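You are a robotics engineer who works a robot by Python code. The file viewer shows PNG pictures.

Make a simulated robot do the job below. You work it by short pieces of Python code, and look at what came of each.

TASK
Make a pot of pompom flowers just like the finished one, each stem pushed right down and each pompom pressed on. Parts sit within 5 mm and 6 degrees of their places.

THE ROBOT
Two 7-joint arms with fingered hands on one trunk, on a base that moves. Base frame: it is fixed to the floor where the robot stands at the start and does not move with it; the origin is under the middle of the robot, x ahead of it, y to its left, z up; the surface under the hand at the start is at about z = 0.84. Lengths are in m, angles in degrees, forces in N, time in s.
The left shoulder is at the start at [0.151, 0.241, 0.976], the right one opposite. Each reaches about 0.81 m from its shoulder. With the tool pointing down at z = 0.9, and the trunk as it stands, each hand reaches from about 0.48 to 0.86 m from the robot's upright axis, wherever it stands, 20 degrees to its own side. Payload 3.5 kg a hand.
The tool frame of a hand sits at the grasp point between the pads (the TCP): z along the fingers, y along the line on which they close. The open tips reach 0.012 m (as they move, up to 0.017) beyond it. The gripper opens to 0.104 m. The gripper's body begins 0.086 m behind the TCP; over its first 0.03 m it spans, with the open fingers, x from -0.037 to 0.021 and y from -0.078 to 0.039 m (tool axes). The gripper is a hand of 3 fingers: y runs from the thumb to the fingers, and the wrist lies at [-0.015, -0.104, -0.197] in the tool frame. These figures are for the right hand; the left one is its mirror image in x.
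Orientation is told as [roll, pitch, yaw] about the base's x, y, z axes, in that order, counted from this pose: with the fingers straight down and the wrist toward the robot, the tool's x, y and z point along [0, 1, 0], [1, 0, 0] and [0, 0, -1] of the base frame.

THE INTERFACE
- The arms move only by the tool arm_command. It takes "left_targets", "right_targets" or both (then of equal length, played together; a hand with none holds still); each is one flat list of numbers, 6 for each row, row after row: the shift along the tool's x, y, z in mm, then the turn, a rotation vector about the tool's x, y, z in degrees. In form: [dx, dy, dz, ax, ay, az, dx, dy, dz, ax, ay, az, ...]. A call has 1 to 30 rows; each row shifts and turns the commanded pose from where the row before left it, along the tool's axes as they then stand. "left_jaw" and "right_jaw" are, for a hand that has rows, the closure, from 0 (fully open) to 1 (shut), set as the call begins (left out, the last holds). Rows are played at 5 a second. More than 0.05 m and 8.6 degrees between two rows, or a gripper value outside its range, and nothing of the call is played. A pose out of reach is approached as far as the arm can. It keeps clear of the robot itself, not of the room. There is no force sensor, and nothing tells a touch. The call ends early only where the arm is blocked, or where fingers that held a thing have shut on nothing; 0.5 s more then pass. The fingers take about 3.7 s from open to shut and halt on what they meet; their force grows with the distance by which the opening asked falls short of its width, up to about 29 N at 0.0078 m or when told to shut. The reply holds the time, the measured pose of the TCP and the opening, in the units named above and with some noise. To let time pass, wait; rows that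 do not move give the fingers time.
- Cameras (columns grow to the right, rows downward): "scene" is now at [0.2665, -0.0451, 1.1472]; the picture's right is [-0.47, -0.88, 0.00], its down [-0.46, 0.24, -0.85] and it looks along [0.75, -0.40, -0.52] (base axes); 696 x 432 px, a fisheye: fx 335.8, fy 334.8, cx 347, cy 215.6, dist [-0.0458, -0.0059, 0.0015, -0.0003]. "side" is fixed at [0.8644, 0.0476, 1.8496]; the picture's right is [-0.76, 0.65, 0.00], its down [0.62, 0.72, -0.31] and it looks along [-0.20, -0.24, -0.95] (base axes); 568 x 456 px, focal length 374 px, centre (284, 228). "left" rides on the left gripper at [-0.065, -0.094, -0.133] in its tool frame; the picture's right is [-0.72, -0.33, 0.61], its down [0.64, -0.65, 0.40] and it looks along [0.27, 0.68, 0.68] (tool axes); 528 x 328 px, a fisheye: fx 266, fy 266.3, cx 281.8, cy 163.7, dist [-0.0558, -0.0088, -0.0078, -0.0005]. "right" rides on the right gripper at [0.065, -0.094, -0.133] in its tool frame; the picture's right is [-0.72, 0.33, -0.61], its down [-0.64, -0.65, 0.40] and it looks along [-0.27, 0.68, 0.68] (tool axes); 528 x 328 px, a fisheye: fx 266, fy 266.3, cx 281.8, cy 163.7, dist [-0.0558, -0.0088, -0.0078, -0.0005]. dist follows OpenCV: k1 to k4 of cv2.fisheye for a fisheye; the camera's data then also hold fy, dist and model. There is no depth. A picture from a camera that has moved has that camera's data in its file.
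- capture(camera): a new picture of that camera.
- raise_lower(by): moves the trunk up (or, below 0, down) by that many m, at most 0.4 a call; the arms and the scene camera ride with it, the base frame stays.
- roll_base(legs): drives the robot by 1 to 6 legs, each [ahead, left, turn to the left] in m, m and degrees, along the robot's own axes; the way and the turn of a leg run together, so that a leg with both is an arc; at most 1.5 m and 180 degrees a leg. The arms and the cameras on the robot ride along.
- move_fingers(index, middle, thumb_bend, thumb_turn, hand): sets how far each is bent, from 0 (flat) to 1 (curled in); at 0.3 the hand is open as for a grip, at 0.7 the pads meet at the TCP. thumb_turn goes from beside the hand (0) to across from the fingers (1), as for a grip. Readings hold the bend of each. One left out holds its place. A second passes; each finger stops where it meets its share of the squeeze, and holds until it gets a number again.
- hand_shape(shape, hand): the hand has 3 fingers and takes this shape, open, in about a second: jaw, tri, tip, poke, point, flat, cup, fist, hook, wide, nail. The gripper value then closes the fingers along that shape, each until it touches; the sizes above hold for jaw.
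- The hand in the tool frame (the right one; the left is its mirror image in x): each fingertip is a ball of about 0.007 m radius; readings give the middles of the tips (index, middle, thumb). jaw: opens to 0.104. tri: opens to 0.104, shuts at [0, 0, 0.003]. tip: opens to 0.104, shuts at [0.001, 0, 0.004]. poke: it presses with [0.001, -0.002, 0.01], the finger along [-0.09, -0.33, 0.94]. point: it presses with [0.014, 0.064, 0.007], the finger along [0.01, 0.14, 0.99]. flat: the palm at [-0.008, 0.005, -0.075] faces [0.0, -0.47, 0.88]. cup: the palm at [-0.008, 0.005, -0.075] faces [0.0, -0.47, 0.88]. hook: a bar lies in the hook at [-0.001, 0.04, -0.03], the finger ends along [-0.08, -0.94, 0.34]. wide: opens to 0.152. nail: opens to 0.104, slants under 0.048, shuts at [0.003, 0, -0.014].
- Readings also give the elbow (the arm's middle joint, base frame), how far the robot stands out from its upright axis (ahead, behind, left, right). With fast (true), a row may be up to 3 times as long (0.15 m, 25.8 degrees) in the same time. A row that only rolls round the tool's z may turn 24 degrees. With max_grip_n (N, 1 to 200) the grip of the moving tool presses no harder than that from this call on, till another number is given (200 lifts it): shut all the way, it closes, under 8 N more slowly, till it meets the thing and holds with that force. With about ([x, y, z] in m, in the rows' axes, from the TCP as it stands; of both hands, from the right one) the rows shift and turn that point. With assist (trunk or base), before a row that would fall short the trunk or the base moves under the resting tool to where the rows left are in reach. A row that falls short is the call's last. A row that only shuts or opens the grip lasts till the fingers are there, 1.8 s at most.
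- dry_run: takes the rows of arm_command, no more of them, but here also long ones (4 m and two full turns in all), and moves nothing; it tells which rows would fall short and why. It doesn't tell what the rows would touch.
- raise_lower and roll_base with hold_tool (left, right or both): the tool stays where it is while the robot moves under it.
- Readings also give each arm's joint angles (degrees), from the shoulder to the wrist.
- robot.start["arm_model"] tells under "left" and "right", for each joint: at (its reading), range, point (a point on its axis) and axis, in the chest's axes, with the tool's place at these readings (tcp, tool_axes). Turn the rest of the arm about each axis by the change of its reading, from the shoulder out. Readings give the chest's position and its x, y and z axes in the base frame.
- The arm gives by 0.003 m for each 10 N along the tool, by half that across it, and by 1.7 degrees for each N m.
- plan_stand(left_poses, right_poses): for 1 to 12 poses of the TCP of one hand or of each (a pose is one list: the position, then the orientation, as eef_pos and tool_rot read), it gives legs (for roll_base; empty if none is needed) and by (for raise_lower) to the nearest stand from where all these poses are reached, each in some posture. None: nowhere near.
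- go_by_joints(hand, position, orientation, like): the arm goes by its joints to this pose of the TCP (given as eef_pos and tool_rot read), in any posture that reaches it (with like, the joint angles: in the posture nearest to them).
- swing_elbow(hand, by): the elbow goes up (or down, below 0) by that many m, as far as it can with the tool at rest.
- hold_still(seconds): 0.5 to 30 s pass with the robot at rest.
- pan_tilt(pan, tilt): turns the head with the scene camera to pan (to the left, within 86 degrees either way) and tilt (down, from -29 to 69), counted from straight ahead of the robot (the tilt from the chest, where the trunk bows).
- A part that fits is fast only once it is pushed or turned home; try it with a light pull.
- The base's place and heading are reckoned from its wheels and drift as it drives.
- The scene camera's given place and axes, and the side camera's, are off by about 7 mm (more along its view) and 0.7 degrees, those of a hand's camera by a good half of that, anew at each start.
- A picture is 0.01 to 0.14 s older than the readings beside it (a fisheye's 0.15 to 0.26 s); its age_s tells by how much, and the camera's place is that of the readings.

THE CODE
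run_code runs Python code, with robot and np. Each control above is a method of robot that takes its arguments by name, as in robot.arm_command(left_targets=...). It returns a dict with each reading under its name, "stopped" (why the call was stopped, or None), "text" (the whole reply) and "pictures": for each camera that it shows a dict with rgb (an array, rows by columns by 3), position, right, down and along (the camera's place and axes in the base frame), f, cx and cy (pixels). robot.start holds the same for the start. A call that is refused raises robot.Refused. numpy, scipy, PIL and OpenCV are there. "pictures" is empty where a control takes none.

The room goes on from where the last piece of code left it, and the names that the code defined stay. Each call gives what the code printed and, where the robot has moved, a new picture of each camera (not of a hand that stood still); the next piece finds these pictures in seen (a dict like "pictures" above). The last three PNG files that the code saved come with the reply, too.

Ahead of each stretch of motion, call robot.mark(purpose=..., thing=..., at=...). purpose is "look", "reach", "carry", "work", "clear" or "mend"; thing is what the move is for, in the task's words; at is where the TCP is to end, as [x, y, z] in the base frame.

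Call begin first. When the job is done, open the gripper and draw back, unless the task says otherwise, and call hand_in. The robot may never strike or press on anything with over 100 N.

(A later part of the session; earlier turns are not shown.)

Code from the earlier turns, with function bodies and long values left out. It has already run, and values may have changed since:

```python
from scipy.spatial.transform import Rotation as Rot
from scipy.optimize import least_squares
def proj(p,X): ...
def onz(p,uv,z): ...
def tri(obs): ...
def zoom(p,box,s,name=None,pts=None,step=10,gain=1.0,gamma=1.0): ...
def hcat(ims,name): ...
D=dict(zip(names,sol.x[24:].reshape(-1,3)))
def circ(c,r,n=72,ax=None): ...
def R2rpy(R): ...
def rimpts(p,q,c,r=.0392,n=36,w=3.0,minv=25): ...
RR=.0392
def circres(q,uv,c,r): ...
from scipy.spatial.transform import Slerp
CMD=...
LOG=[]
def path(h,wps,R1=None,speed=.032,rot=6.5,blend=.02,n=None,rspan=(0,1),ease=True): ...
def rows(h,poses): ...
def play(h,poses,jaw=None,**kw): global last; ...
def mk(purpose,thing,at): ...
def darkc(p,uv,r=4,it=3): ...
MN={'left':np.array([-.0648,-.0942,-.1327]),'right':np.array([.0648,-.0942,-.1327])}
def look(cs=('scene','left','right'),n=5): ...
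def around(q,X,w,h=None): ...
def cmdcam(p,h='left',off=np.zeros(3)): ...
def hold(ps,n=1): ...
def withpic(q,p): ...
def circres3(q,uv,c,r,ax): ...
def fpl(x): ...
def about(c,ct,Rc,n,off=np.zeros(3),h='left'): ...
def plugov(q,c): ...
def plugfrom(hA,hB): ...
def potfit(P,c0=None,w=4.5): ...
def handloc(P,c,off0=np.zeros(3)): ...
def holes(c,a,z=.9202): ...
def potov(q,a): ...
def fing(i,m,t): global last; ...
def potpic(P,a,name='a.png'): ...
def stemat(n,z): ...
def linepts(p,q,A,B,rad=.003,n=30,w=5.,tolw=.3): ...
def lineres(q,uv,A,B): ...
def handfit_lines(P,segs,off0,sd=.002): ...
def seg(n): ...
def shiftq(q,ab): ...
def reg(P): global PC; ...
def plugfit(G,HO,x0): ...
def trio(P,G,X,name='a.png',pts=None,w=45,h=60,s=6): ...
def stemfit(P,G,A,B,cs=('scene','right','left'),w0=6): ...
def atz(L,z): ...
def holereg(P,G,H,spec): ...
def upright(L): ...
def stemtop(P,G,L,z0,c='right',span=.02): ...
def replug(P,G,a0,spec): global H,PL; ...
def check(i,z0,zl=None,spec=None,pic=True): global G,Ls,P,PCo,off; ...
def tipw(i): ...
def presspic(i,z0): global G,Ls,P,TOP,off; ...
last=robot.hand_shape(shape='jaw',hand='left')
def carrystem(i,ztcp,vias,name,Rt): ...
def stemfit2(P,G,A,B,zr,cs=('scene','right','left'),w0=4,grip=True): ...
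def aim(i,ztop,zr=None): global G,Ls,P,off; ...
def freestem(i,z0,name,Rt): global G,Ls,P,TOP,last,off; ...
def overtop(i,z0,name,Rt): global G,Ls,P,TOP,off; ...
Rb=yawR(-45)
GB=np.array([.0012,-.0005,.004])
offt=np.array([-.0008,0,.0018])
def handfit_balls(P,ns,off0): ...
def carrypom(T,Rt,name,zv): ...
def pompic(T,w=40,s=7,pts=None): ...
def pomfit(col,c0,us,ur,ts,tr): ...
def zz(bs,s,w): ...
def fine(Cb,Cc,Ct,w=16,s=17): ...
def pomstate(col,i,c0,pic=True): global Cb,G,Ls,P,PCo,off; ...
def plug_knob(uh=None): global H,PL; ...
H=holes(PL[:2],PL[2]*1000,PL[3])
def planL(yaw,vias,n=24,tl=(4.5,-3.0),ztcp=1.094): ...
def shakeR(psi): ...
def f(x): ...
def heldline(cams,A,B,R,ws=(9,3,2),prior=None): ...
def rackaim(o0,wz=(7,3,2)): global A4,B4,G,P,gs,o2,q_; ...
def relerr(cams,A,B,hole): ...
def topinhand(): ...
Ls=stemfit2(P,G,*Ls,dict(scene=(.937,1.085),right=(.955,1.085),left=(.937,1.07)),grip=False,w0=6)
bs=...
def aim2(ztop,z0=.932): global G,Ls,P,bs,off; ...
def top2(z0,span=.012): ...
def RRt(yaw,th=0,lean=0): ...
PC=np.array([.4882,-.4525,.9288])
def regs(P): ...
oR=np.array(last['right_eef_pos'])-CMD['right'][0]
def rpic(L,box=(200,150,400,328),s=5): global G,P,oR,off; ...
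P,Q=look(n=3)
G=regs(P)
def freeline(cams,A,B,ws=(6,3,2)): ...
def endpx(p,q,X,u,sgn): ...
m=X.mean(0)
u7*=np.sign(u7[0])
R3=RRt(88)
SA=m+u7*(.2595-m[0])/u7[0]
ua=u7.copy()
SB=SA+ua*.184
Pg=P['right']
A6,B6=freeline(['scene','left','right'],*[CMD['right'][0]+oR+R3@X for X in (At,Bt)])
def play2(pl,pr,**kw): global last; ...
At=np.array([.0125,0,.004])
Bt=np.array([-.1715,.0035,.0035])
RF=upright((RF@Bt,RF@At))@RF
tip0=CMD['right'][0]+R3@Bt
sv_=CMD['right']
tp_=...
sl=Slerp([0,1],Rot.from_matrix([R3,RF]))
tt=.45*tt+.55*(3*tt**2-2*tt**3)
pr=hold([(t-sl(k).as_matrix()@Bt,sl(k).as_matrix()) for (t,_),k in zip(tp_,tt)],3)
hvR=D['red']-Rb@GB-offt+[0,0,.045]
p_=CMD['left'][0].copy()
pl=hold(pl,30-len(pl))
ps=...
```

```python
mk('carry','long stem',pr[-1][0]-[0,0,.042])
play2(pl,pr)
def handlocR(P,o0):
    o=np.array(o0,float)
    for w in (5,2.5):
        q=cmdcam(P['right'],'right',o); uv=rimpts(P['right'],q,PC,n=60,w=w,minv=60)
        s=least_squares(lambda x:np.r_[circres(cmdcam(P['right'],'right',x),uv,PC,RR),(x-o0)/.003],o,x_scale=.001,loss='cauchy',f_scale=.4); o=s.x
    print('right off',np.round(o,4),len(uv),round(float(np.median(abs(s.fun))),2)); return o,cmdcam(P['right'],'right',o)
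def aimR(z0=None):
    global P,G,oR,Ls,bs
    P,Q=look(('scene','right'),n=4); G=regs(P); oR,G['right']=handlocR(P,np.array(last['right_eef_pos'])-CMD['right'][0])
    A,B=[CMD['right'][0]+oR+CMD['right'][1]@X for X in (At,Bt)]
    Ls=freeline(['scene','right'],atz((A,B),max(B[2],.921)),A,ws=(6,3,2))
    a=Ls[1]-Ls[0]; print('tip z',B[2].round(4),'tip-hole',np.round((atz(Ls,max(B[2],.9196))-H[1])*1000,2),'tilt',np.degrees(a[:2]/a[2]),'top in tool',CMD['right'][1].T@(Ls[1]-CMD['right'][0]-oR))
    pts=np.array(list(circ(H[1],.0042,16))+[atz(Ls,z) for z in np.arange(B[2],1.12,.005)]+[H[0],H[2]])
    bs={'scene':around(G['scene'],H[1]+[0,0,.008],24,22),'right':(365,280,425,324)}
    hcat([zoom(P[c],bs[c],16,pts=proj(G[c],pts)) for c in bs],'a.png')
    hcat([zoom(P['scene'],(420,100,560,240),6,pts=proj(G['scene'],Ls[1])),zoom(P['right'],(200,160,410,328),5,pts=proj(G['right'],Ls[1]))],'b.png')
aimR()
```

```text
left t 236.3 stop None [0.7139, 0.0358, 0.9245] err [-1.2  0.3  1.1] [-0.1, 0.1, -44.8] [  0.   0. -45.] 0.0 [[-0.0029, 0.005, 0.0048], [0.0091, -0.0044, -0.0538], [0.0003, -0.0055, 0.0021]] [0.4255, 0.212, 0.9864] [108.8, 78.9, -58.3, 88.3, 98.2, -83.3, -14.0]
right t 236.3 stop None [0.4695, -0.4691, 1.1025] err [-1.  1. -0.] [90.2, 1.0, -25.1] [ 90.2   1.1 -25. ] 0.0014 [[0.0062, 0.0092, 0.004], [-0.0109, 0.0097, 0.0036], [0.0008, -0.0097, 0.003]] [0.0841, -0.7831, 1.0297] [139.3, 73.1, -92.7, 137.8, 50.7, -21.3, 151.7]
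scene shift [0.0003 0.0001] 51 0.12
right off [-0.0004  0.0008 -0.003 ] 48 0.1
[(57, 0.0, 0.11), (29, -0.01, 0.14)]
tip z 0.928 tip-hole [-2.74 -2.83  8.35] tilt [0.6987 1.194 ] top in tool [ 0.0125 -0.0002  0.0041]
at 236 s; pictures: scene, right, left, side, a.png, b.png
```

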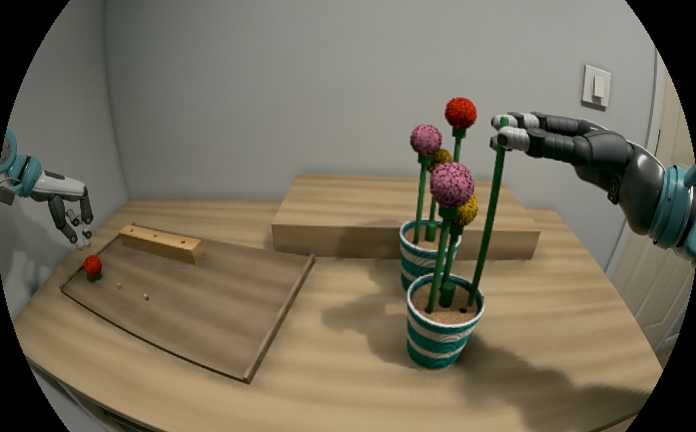

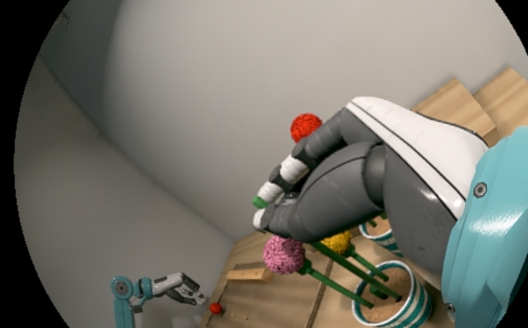

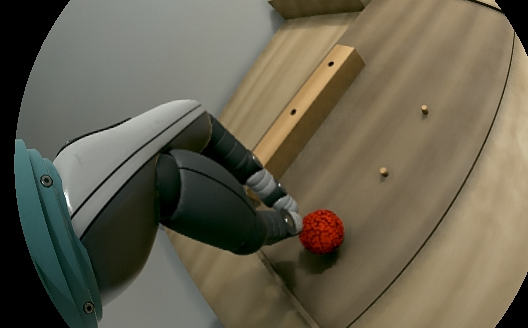

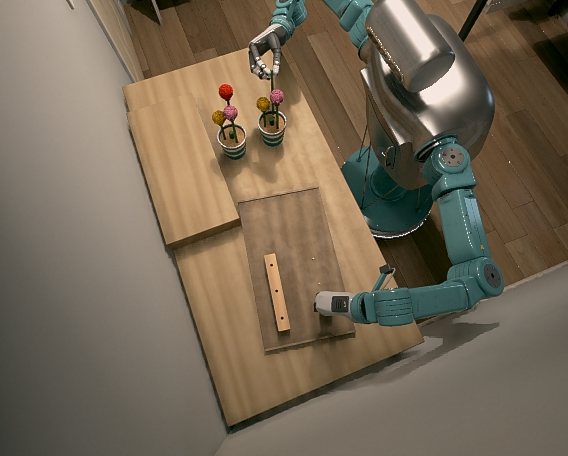

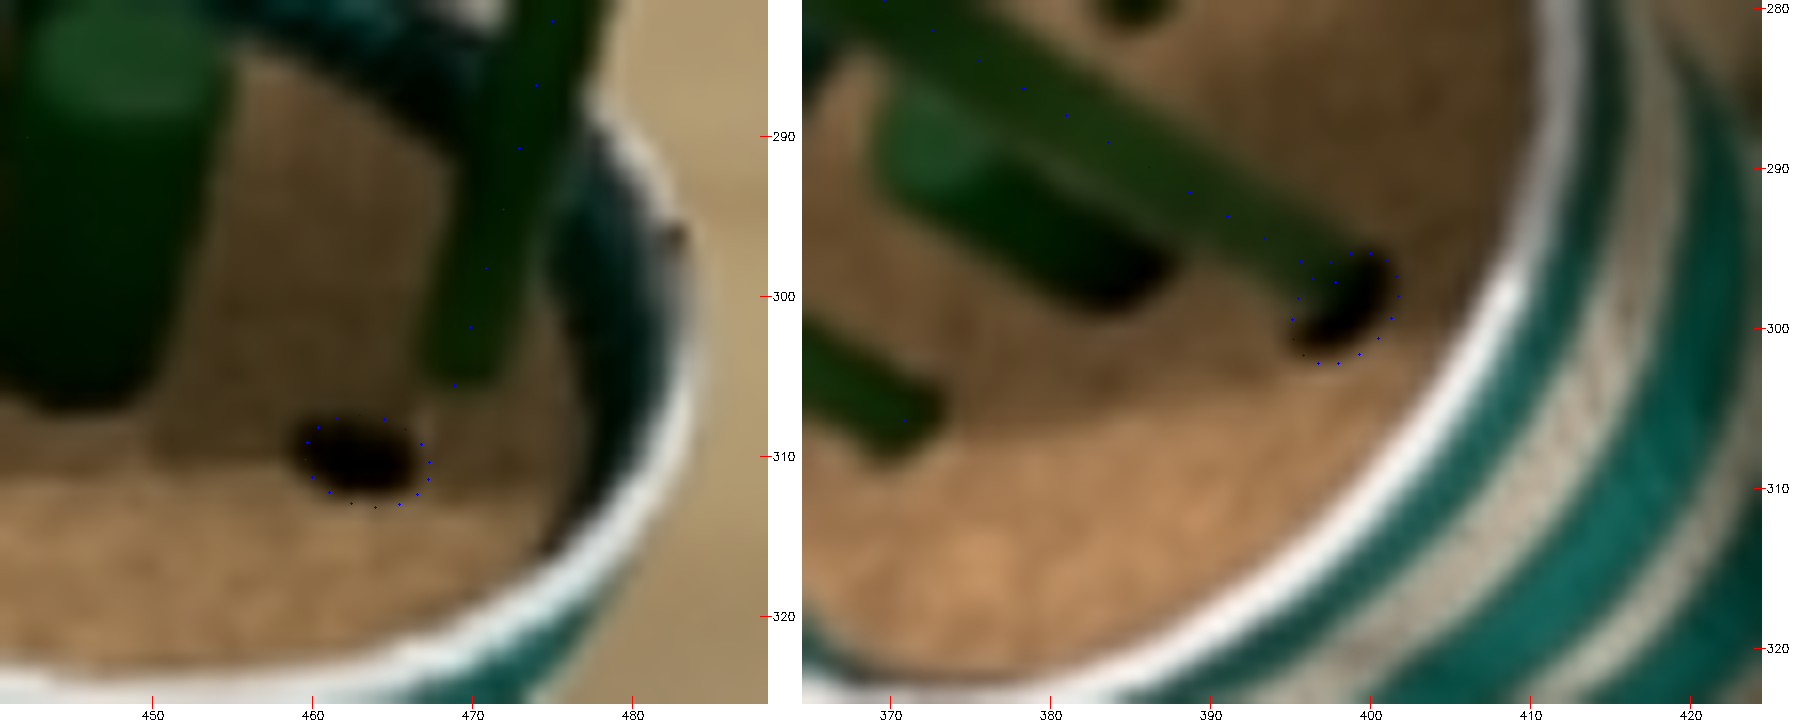

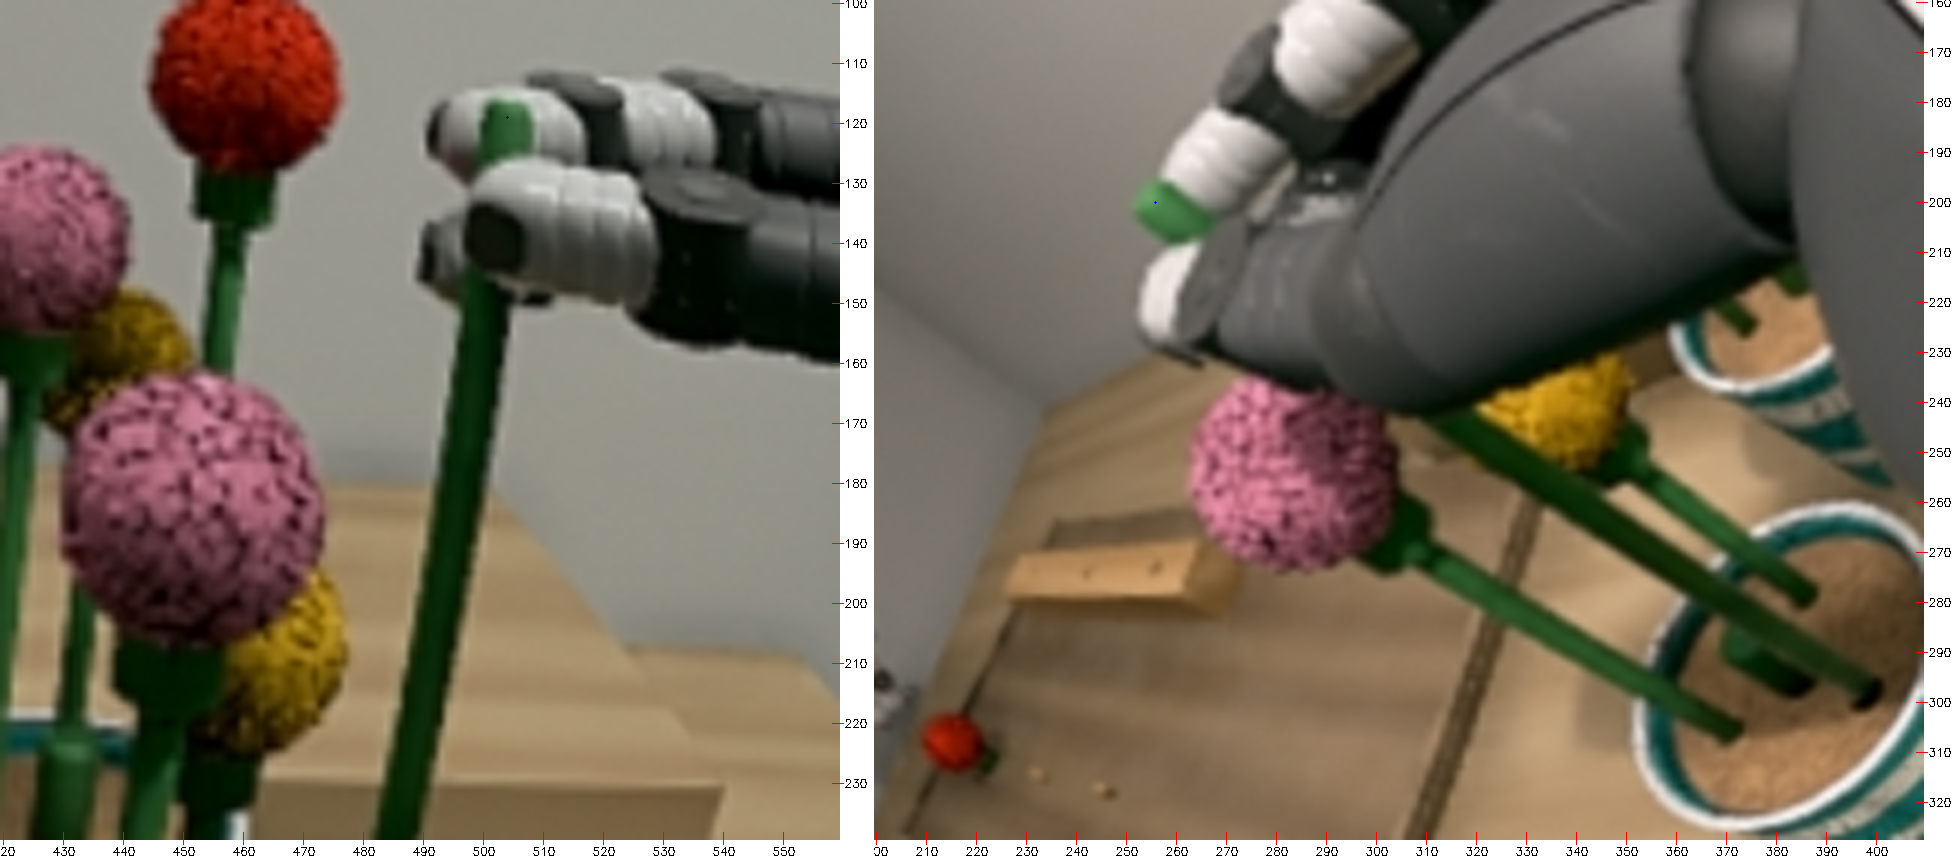

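```python
us=darkc(P['scene'],np.array([462.9,309.9]),4.6,it=8); h=onz(G['scene'],us,.9196); print(us,h,(h-H[1])*1000)
h2=tri([(G['scene'],us),(G['right'],(398.0,298.2))]); print(h2)
H[1]=np.r_[(h[:2]+h2[0][:2])/2,.9196]; print(H[1])
Bt=CMD['right'][1].T@(atz(Ls,.9297)-CMD['right'][0]-oR); At=CMD['right'][1].T@(atz(Ls,.9297+.184)-CMD['right'][0]-oR)
play('right',hold(about(atz(Ls,.9297),np.r_[H[1][:2],.924],upright(Ls),3,oR,'right'),3))
aimR()
```

```text
[462.6429 309.9311] [ 0.4732 -0.466   0.9196] [0.8271 0.5691 0.    ]
(array([ 0.4735, -0.4662,  0.9193]), [array([-0. , -0.1]), array([0., 0.])])
[ 0.4734 -0.4661  0.9196]
right t 237.6 stop None pos [0.4721, -0.4693, 1.0961] err mm [-0.   1.1 -0.7] rot [91.6, 1.0, -25.1] cmd [ 91.5   1.  -25. ] open 0.0028
   tips [[0.0062, 0.0092, 0.004], [-0.0109, 0.0097, 0.0036], [0.0008, -0.0097, 0.003]] elbow [0.0885, -0.7855, 1.0221] q [135.2, 73.0, -90.7, 138.3, 44.4, -21.0, 156.8] chest [0.1481, -0.2536, 0.9844]
scene shift [0.0003 0.0002] 52 0.16
right off [-0.0004  0.0021 -0.0025] 47 0.09
[(54, 0.01, 0.17), (25, -0.02, 0.18)]
tip z 0.9245 tip-hole [10.31  4.82  4.9 ] tilt [-3.4292 -1.1762] top in tool [ 0.0142 -0.0008  0.0037]
at 238 s; pictures: scene, right, side, a.png, b.png
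```

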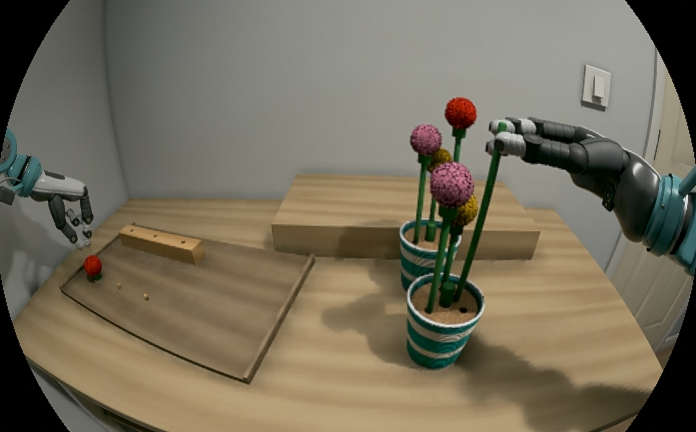

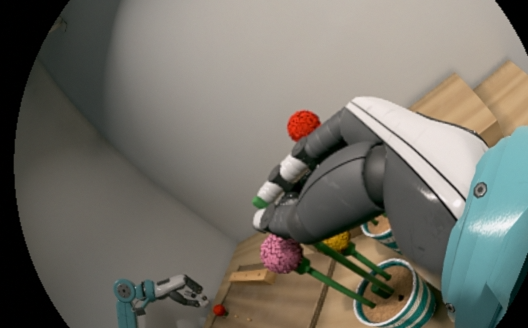

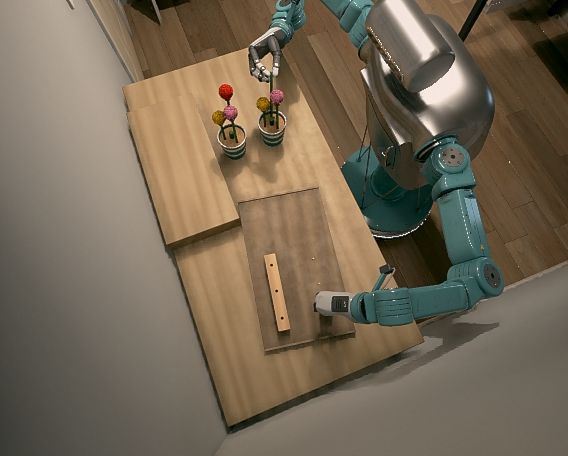

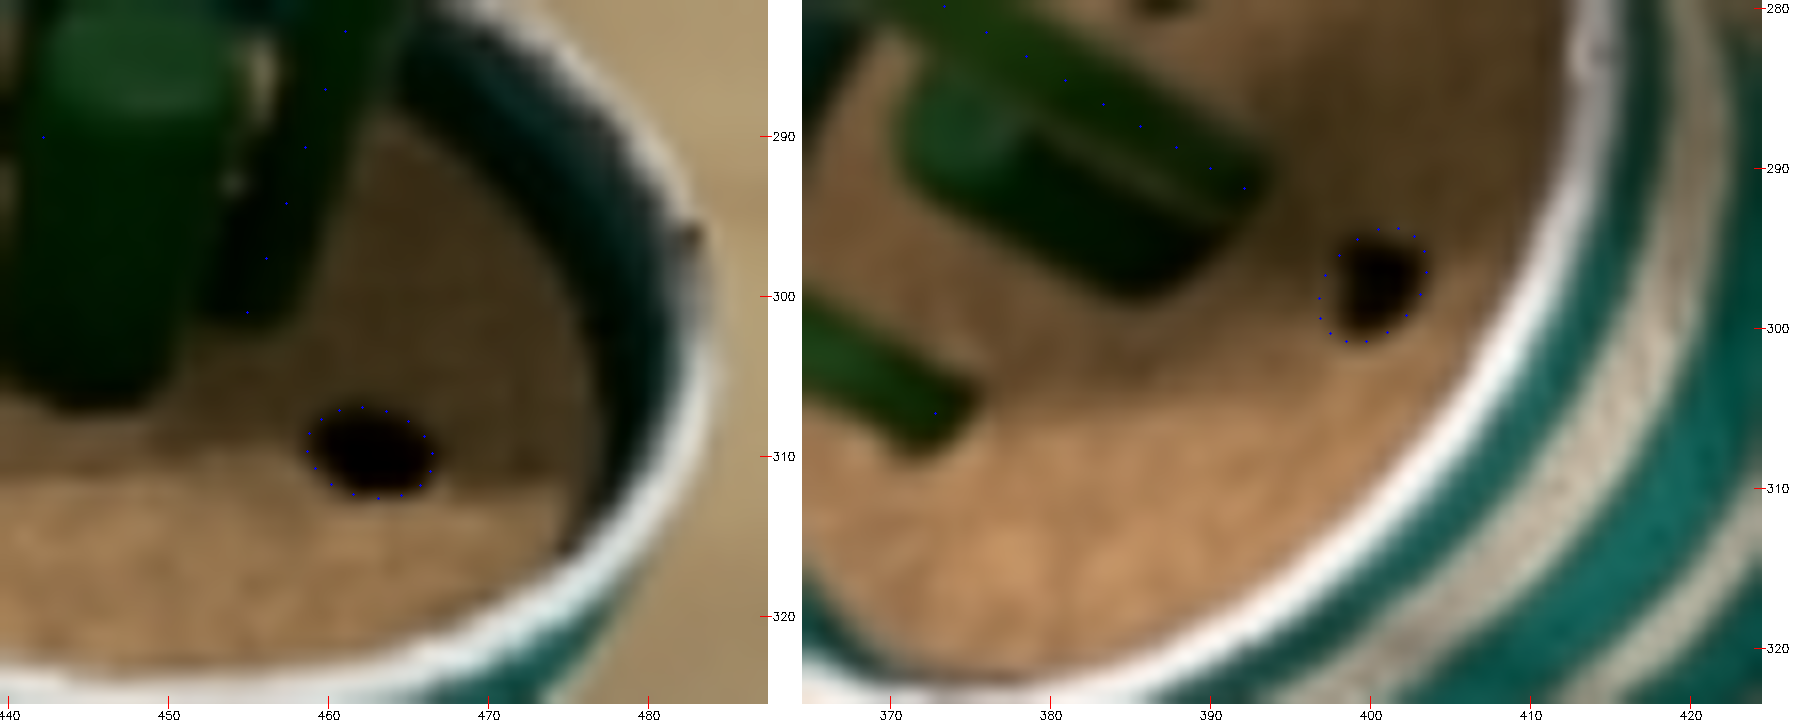

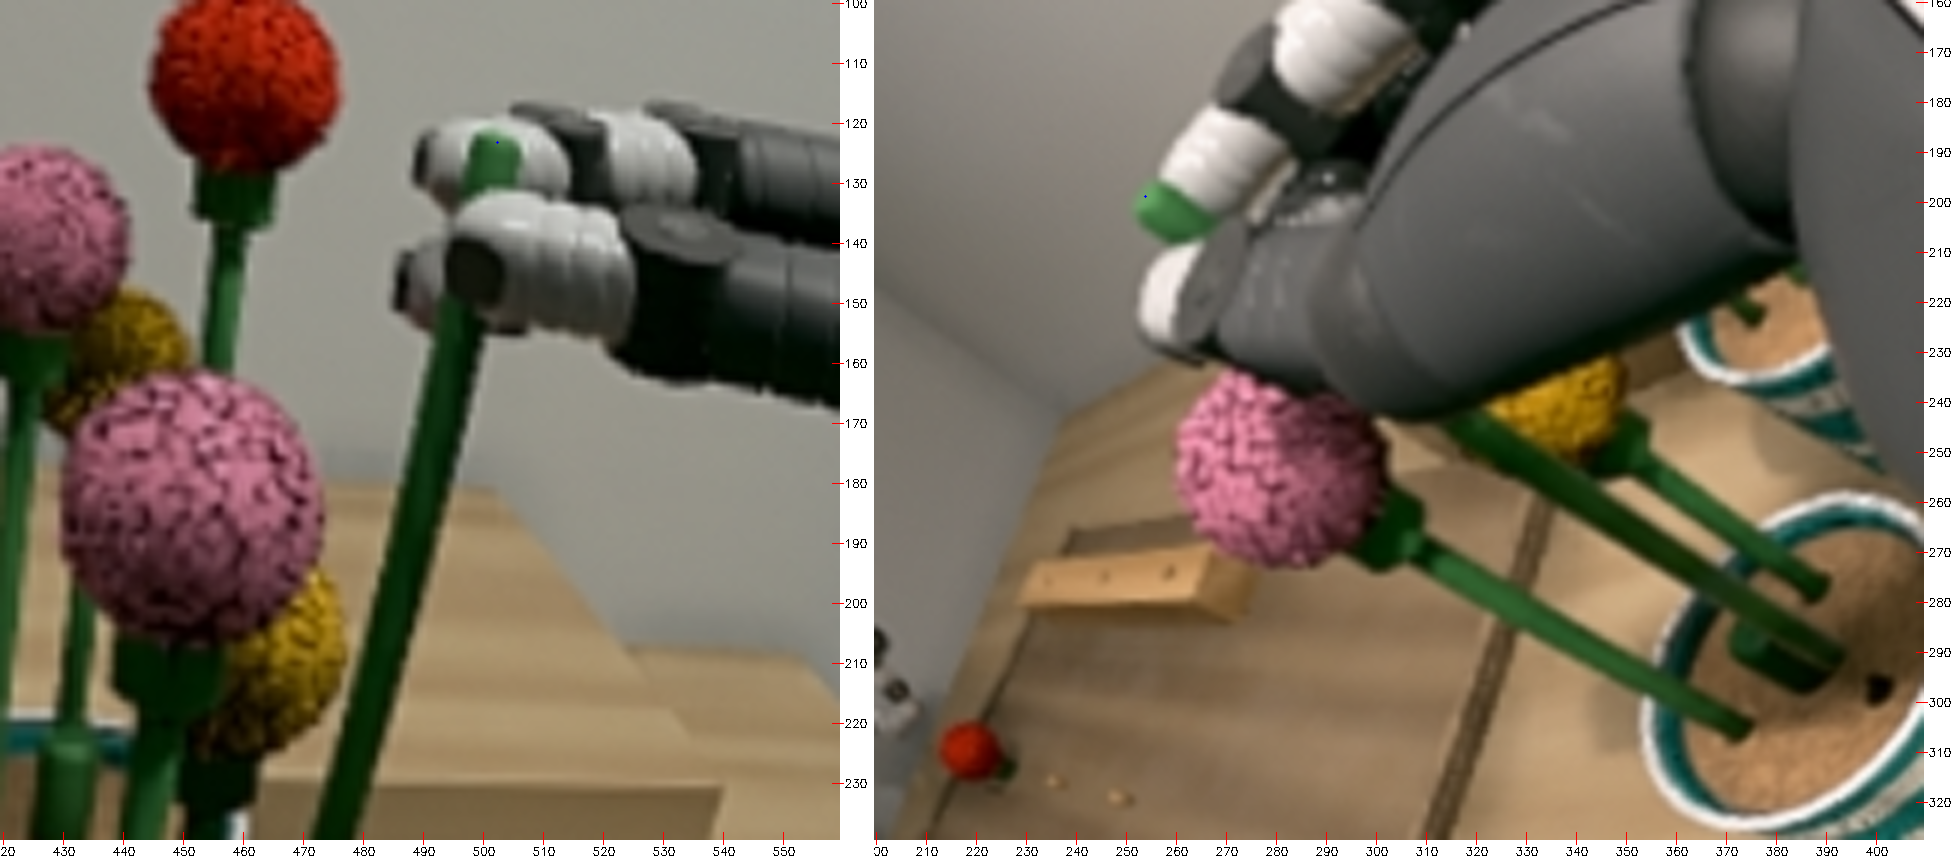

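```python
def upd():
    global At,Bt
    R=CMD['right'][1]; a,b=[R.T@(X-CMD['right'][0]-oR) for X in (Ls[1],Ls[0])]; u=(b-a)/np.linalg.norm(b-a); At=a+u*(.0138-a[0])/u[0]; Bt=At+u*.184
    return CMD['right'][0]+oR+R@Bt
tip=upd(); print(At,Bt,tip)
play('right',hold(about(tip,np.r_[H[1][:2],.9235],upright(Ls),4,oR,'right'),3))
aimR(); tip=upd(); print(At,Bt,tip)
```

```text
[ 0.0138 -0.0007  0.0037] [-0.1698  0.0107  0.0068] [ 0.4837 -0.4613  0.9245]
right t 239.1 stop None pos [0.4702, -0.472, 1.0958] err mm [-1.8 -0.3 -0.5] rot [89.4, 3.8, -25.3] cmd [ 89.    3.6 -25.1] open 0.0018
   tips [[0.0062, 0.0092, 0.004], [-0.0109, 0.0097, 0.0036], [0.0008, -0.0097, 0.003]] elbow [0.0851, -0.7838, 1.0303] q [141.0, 73.0, -94.4, 137.3, 57.1, -22.0, 147.8] chest [0.1481, -0.2536, 0.9844]
scene shift [0.0003 0.0001] 51 0.12
right off [-0.0008  0.0017 -0.0034] 47 0.08
[(56, -0.0, 0.12), (28, 0.02, 0.29)]
tip z 0.9226 tip-hole [-7.12 -0.2   3.04] tilt [ 2.0294 -0.167 ] top in tool [ 0.0138 -0.0007  0.0033]
[ 0.0138 -0.0007  0.0033] [-0.1701  0.0046  0.0042] [ 0.4663 -0.4663  0.9228]
at 239 s; pictures: scene, side, a.png, b.png
```

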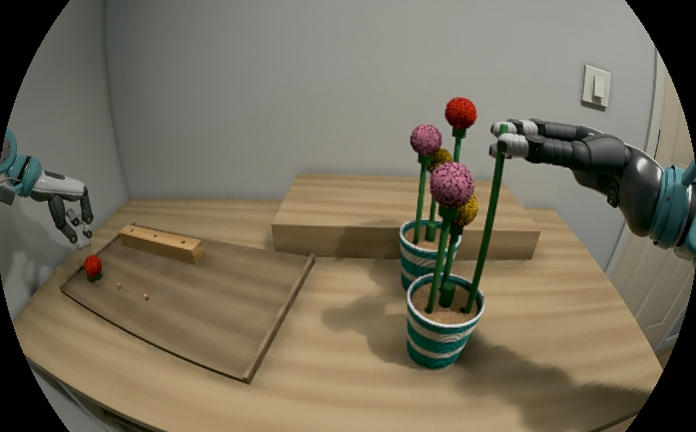

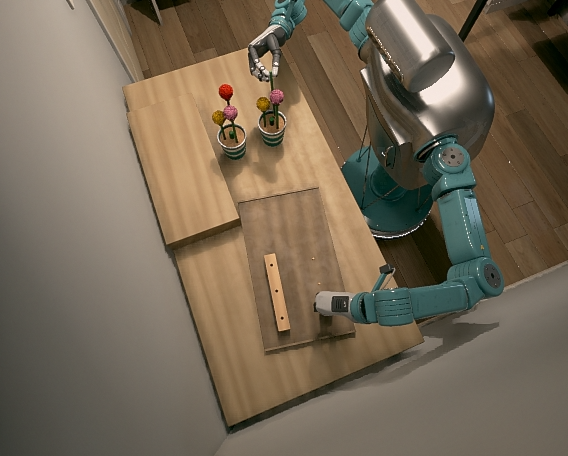

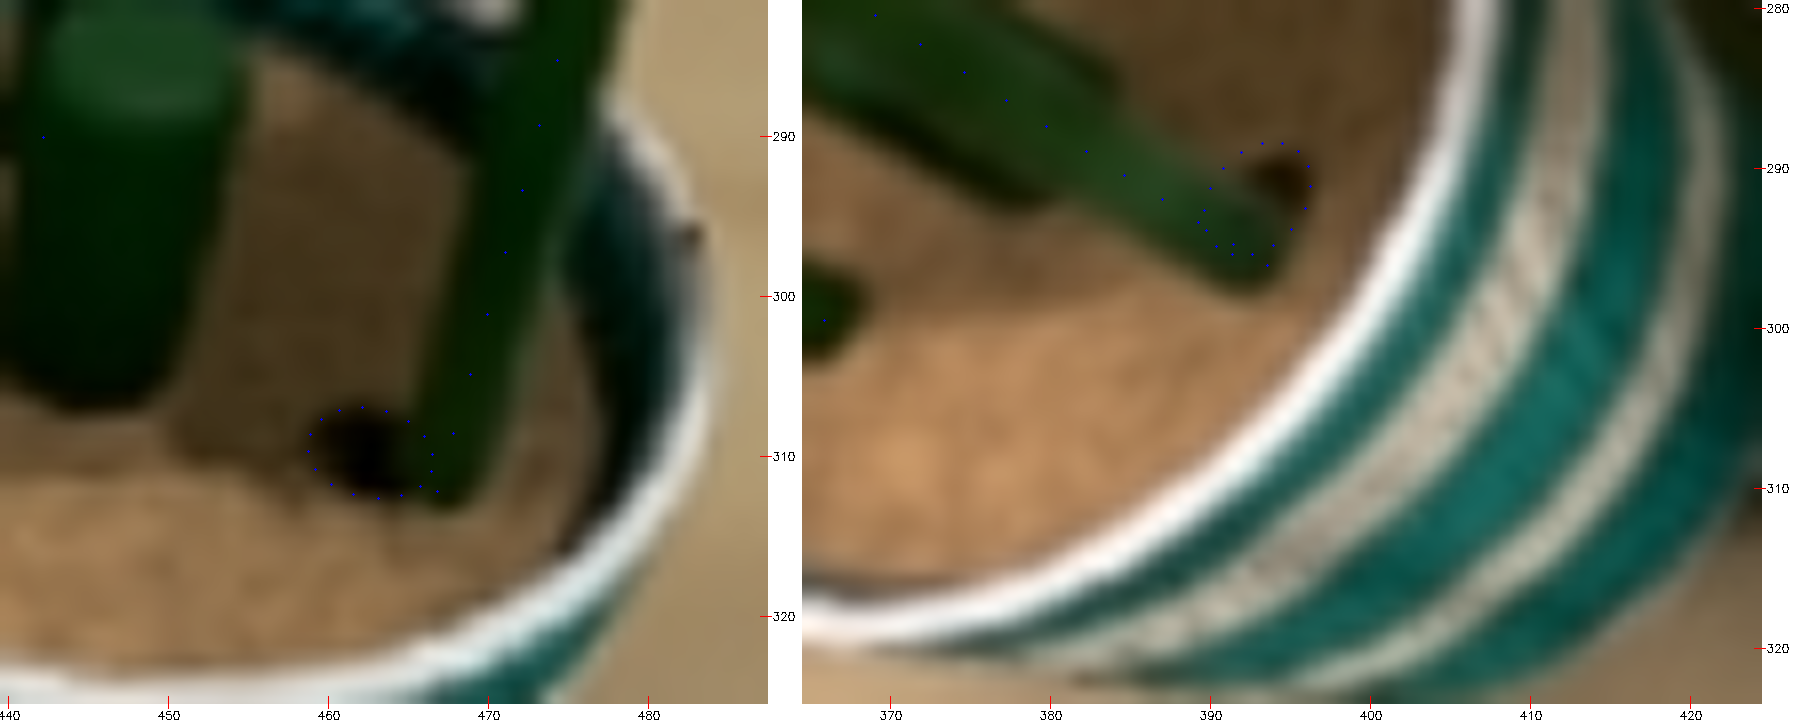

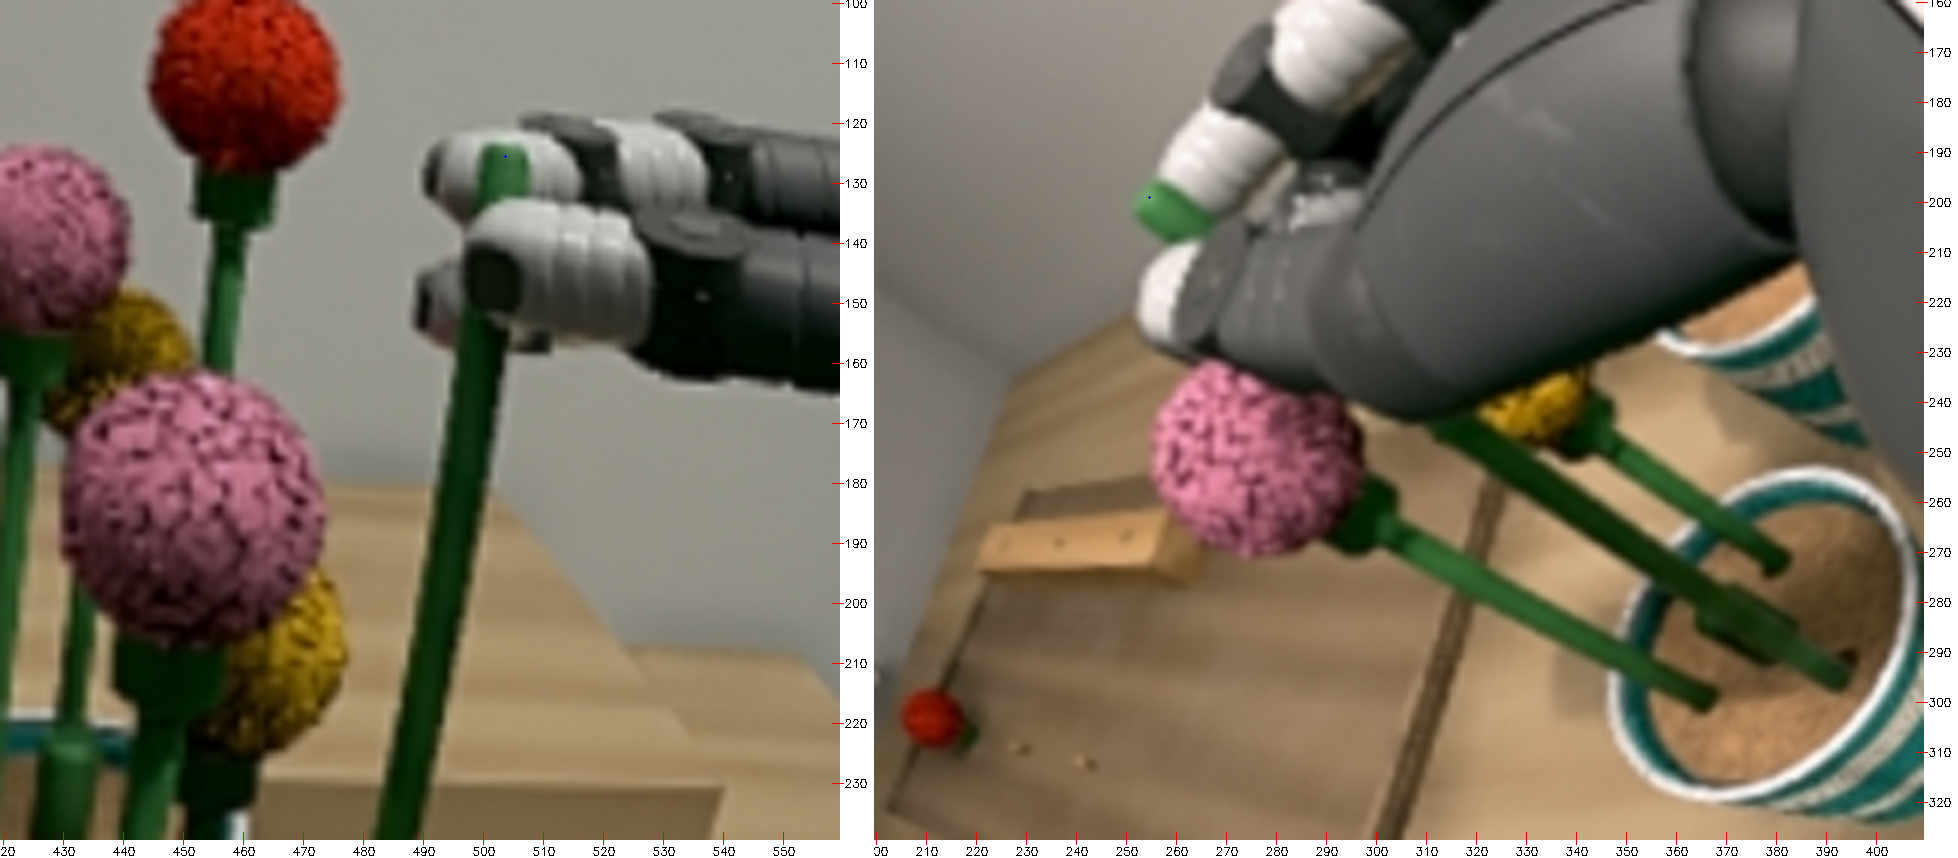

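```python
for k in range(2):
    last=robot.hold_still(seconds=.5+.1*k); print(last['clock'],last['right_opening'],last['right_bend'],last['right_fingertips'])
    aimR(); tip=upd(); print(At,Bt,tip)
```

```text
239.6 0.0018 [0.68, 0.68, 0.7, 1.0] [[0.0062, 0.0092, 0.004], [-0.0109, 0.0097, 0.0036], [0.0008, -0.0097, 0.003]]
scene shift [0.0003 0.0001] 51 0.12
right off [-0.0008  0.0018 -0.0034] 49 0.07
[(56, 0.0, 0.12), (31, -0.04, 0.31)]
tip z 0.9228 tip-hole [-7.23  0.03  3.17] tilt [ 2.0846 -0.2117] top in tool [ 0.0138 -0.0007  0.0033]
[ 0.0138 -0.0007  0.0033] [-0.1701  0.0044  0.0042] [ 0.4661 -0.4661  0.9228]
240.2 0.0018 [0.68, 0.68, 0.7, 1.0] [[0.0062, 0.0092, 0.004], [-0.0109, 0.0097, 0.0036], [0.0008, -0.0097, 0.003]]
scene shift [0.0003 0.0002] 51 0.11
right off [-0.0008  0.0019 -0.0035] 47 0.07
[(56, 0.0, 0.13), (30, -0.04, 0.34)]
tip z 0.9227 tip-hole [-7.2  -0.02  3.06] tilt [ 2.0275 -0.1636] top in tool [ 0.0138 -0.0009  0.0032]
[ 0.0138 -0.0009  0.0032] [-0.1701  0.0045  0.0041] [ 0.4662 -0.4662  0.9227]
at 240 s; pictures: scene, side, a.png, b.png
```

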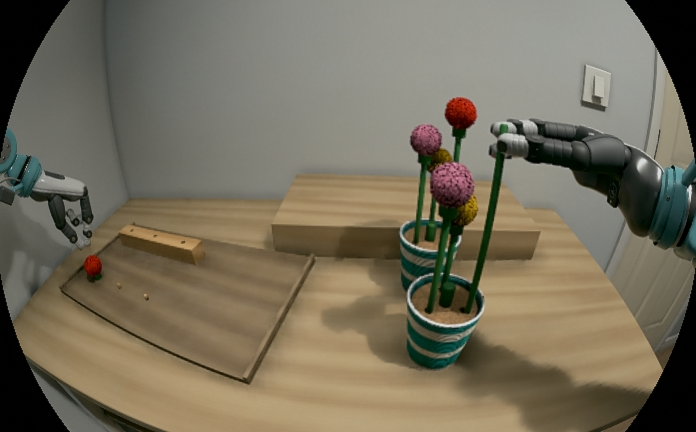

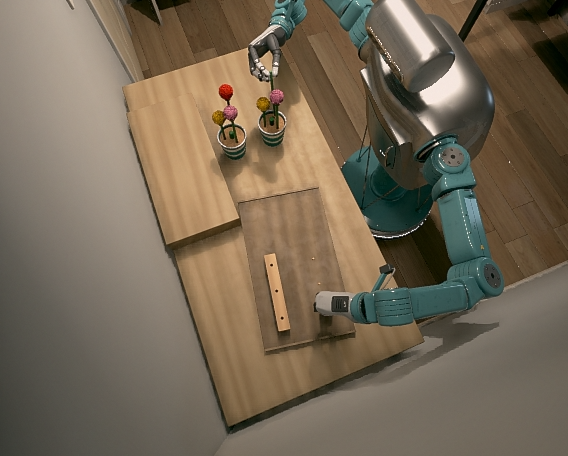

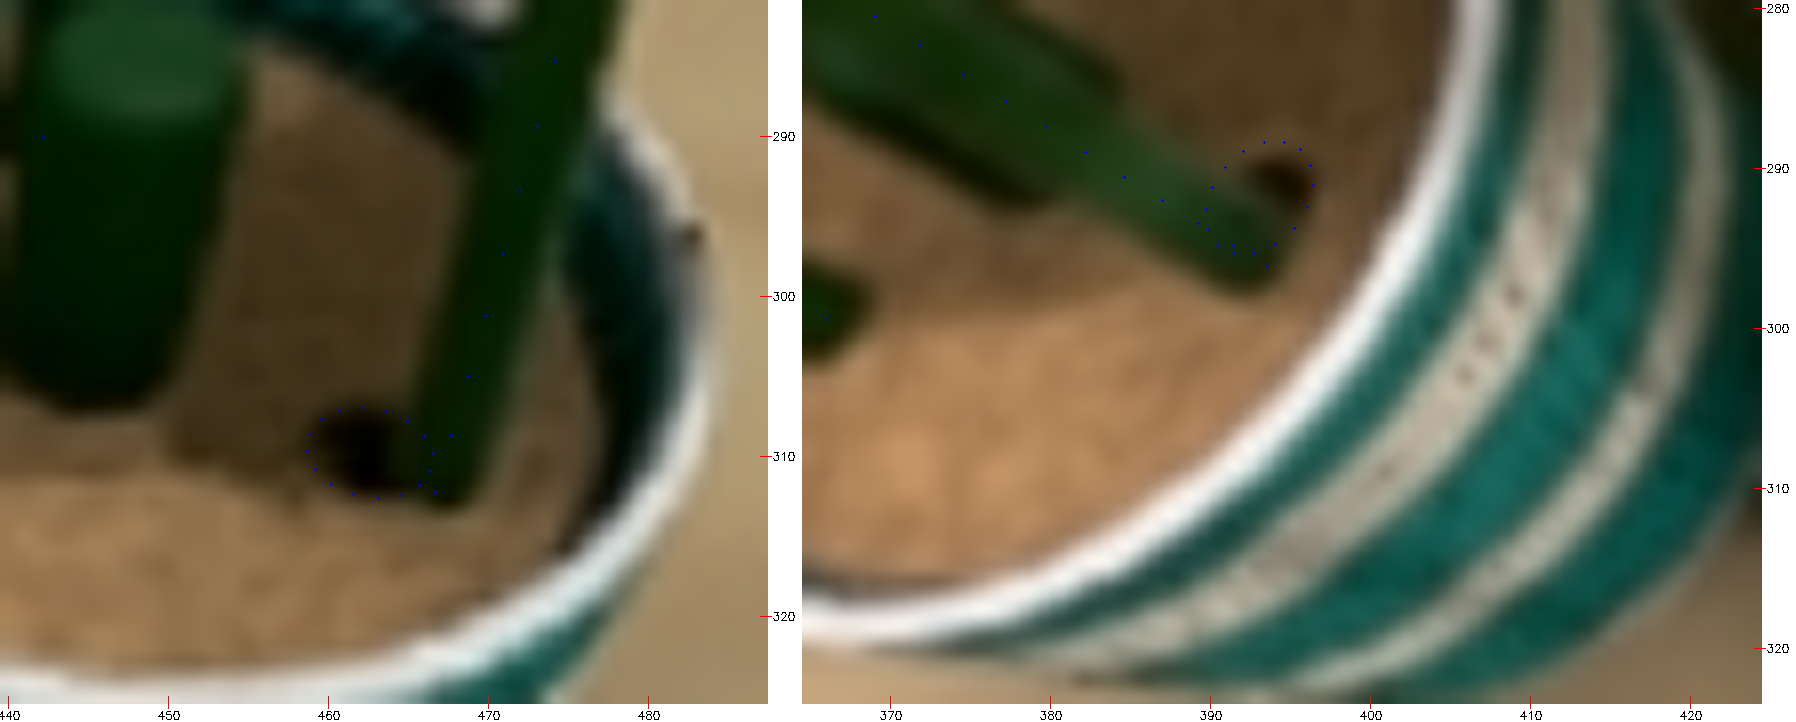

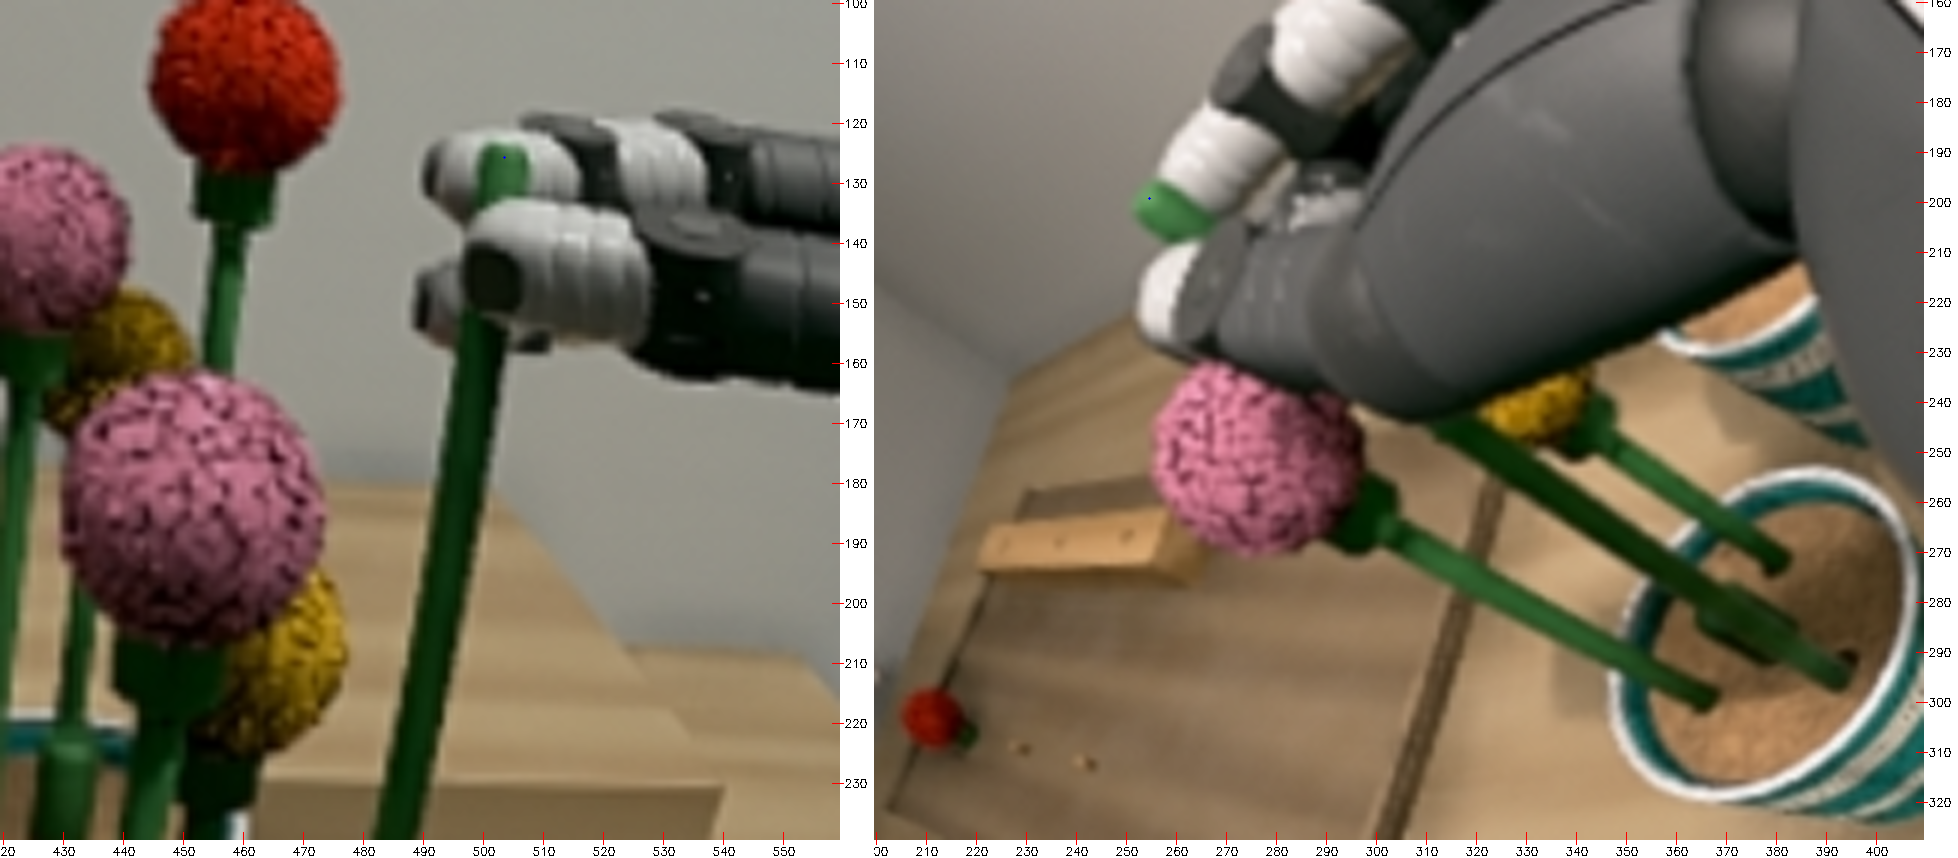

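```python
def nudge(d,n,hn=3):
    p_,R_=CMD['right'][0].copy(),CMD['right'][1].copy()
    play('right',hold(path('right',[p_+d],R_,n=n),hn))
nudge(np.r_[(H[1]-tip)[:2]*.95,-.0005],5)
aimR(); tip=upd(); print(At,Bt,tip)
```

```text
right t 242.0 stop None pos [0.479, -0.4718, 1.0942] err mm [ 0.2 -0.1 -1.6] rot [89.4, 3.8, -25.3] cmd [ 89.    3.6 -25.1] open 0.0018
   tips [[0.0062, 0.0092, 0.004], [-0.0109, 0.0097, 0.0036], [0.0008, -0.0097, 0.003]] elbow [0.0885, -0.7832, 1.0315] q [139.9, 71.8, -94.1, 136.0, 55.9, -21.7, 148.3] chest [0.148, -0.2536, 0.9844]
scene shift [0.0002 0.0002] 50 0.15
right off [-0.0002  0.0016 -0.0039] 46 0.09
[(56, -0.0, 0.1), (27, -0.08, 0.45)]
tip z 0.9218 tip-hole [ 0.32 -0.06  2.2 ] tilt [ 2.0043 -0.1592] top in tool [ 0.0138 -0.0009  0.0035]
[ 0.0138 -0.0009  0.0035] [-0.1701  0.0045  0.0043] [ 0.4737 -0.4662  0.9218]
at 242 s; pictures: scene, right, side, a.png, b.png
```

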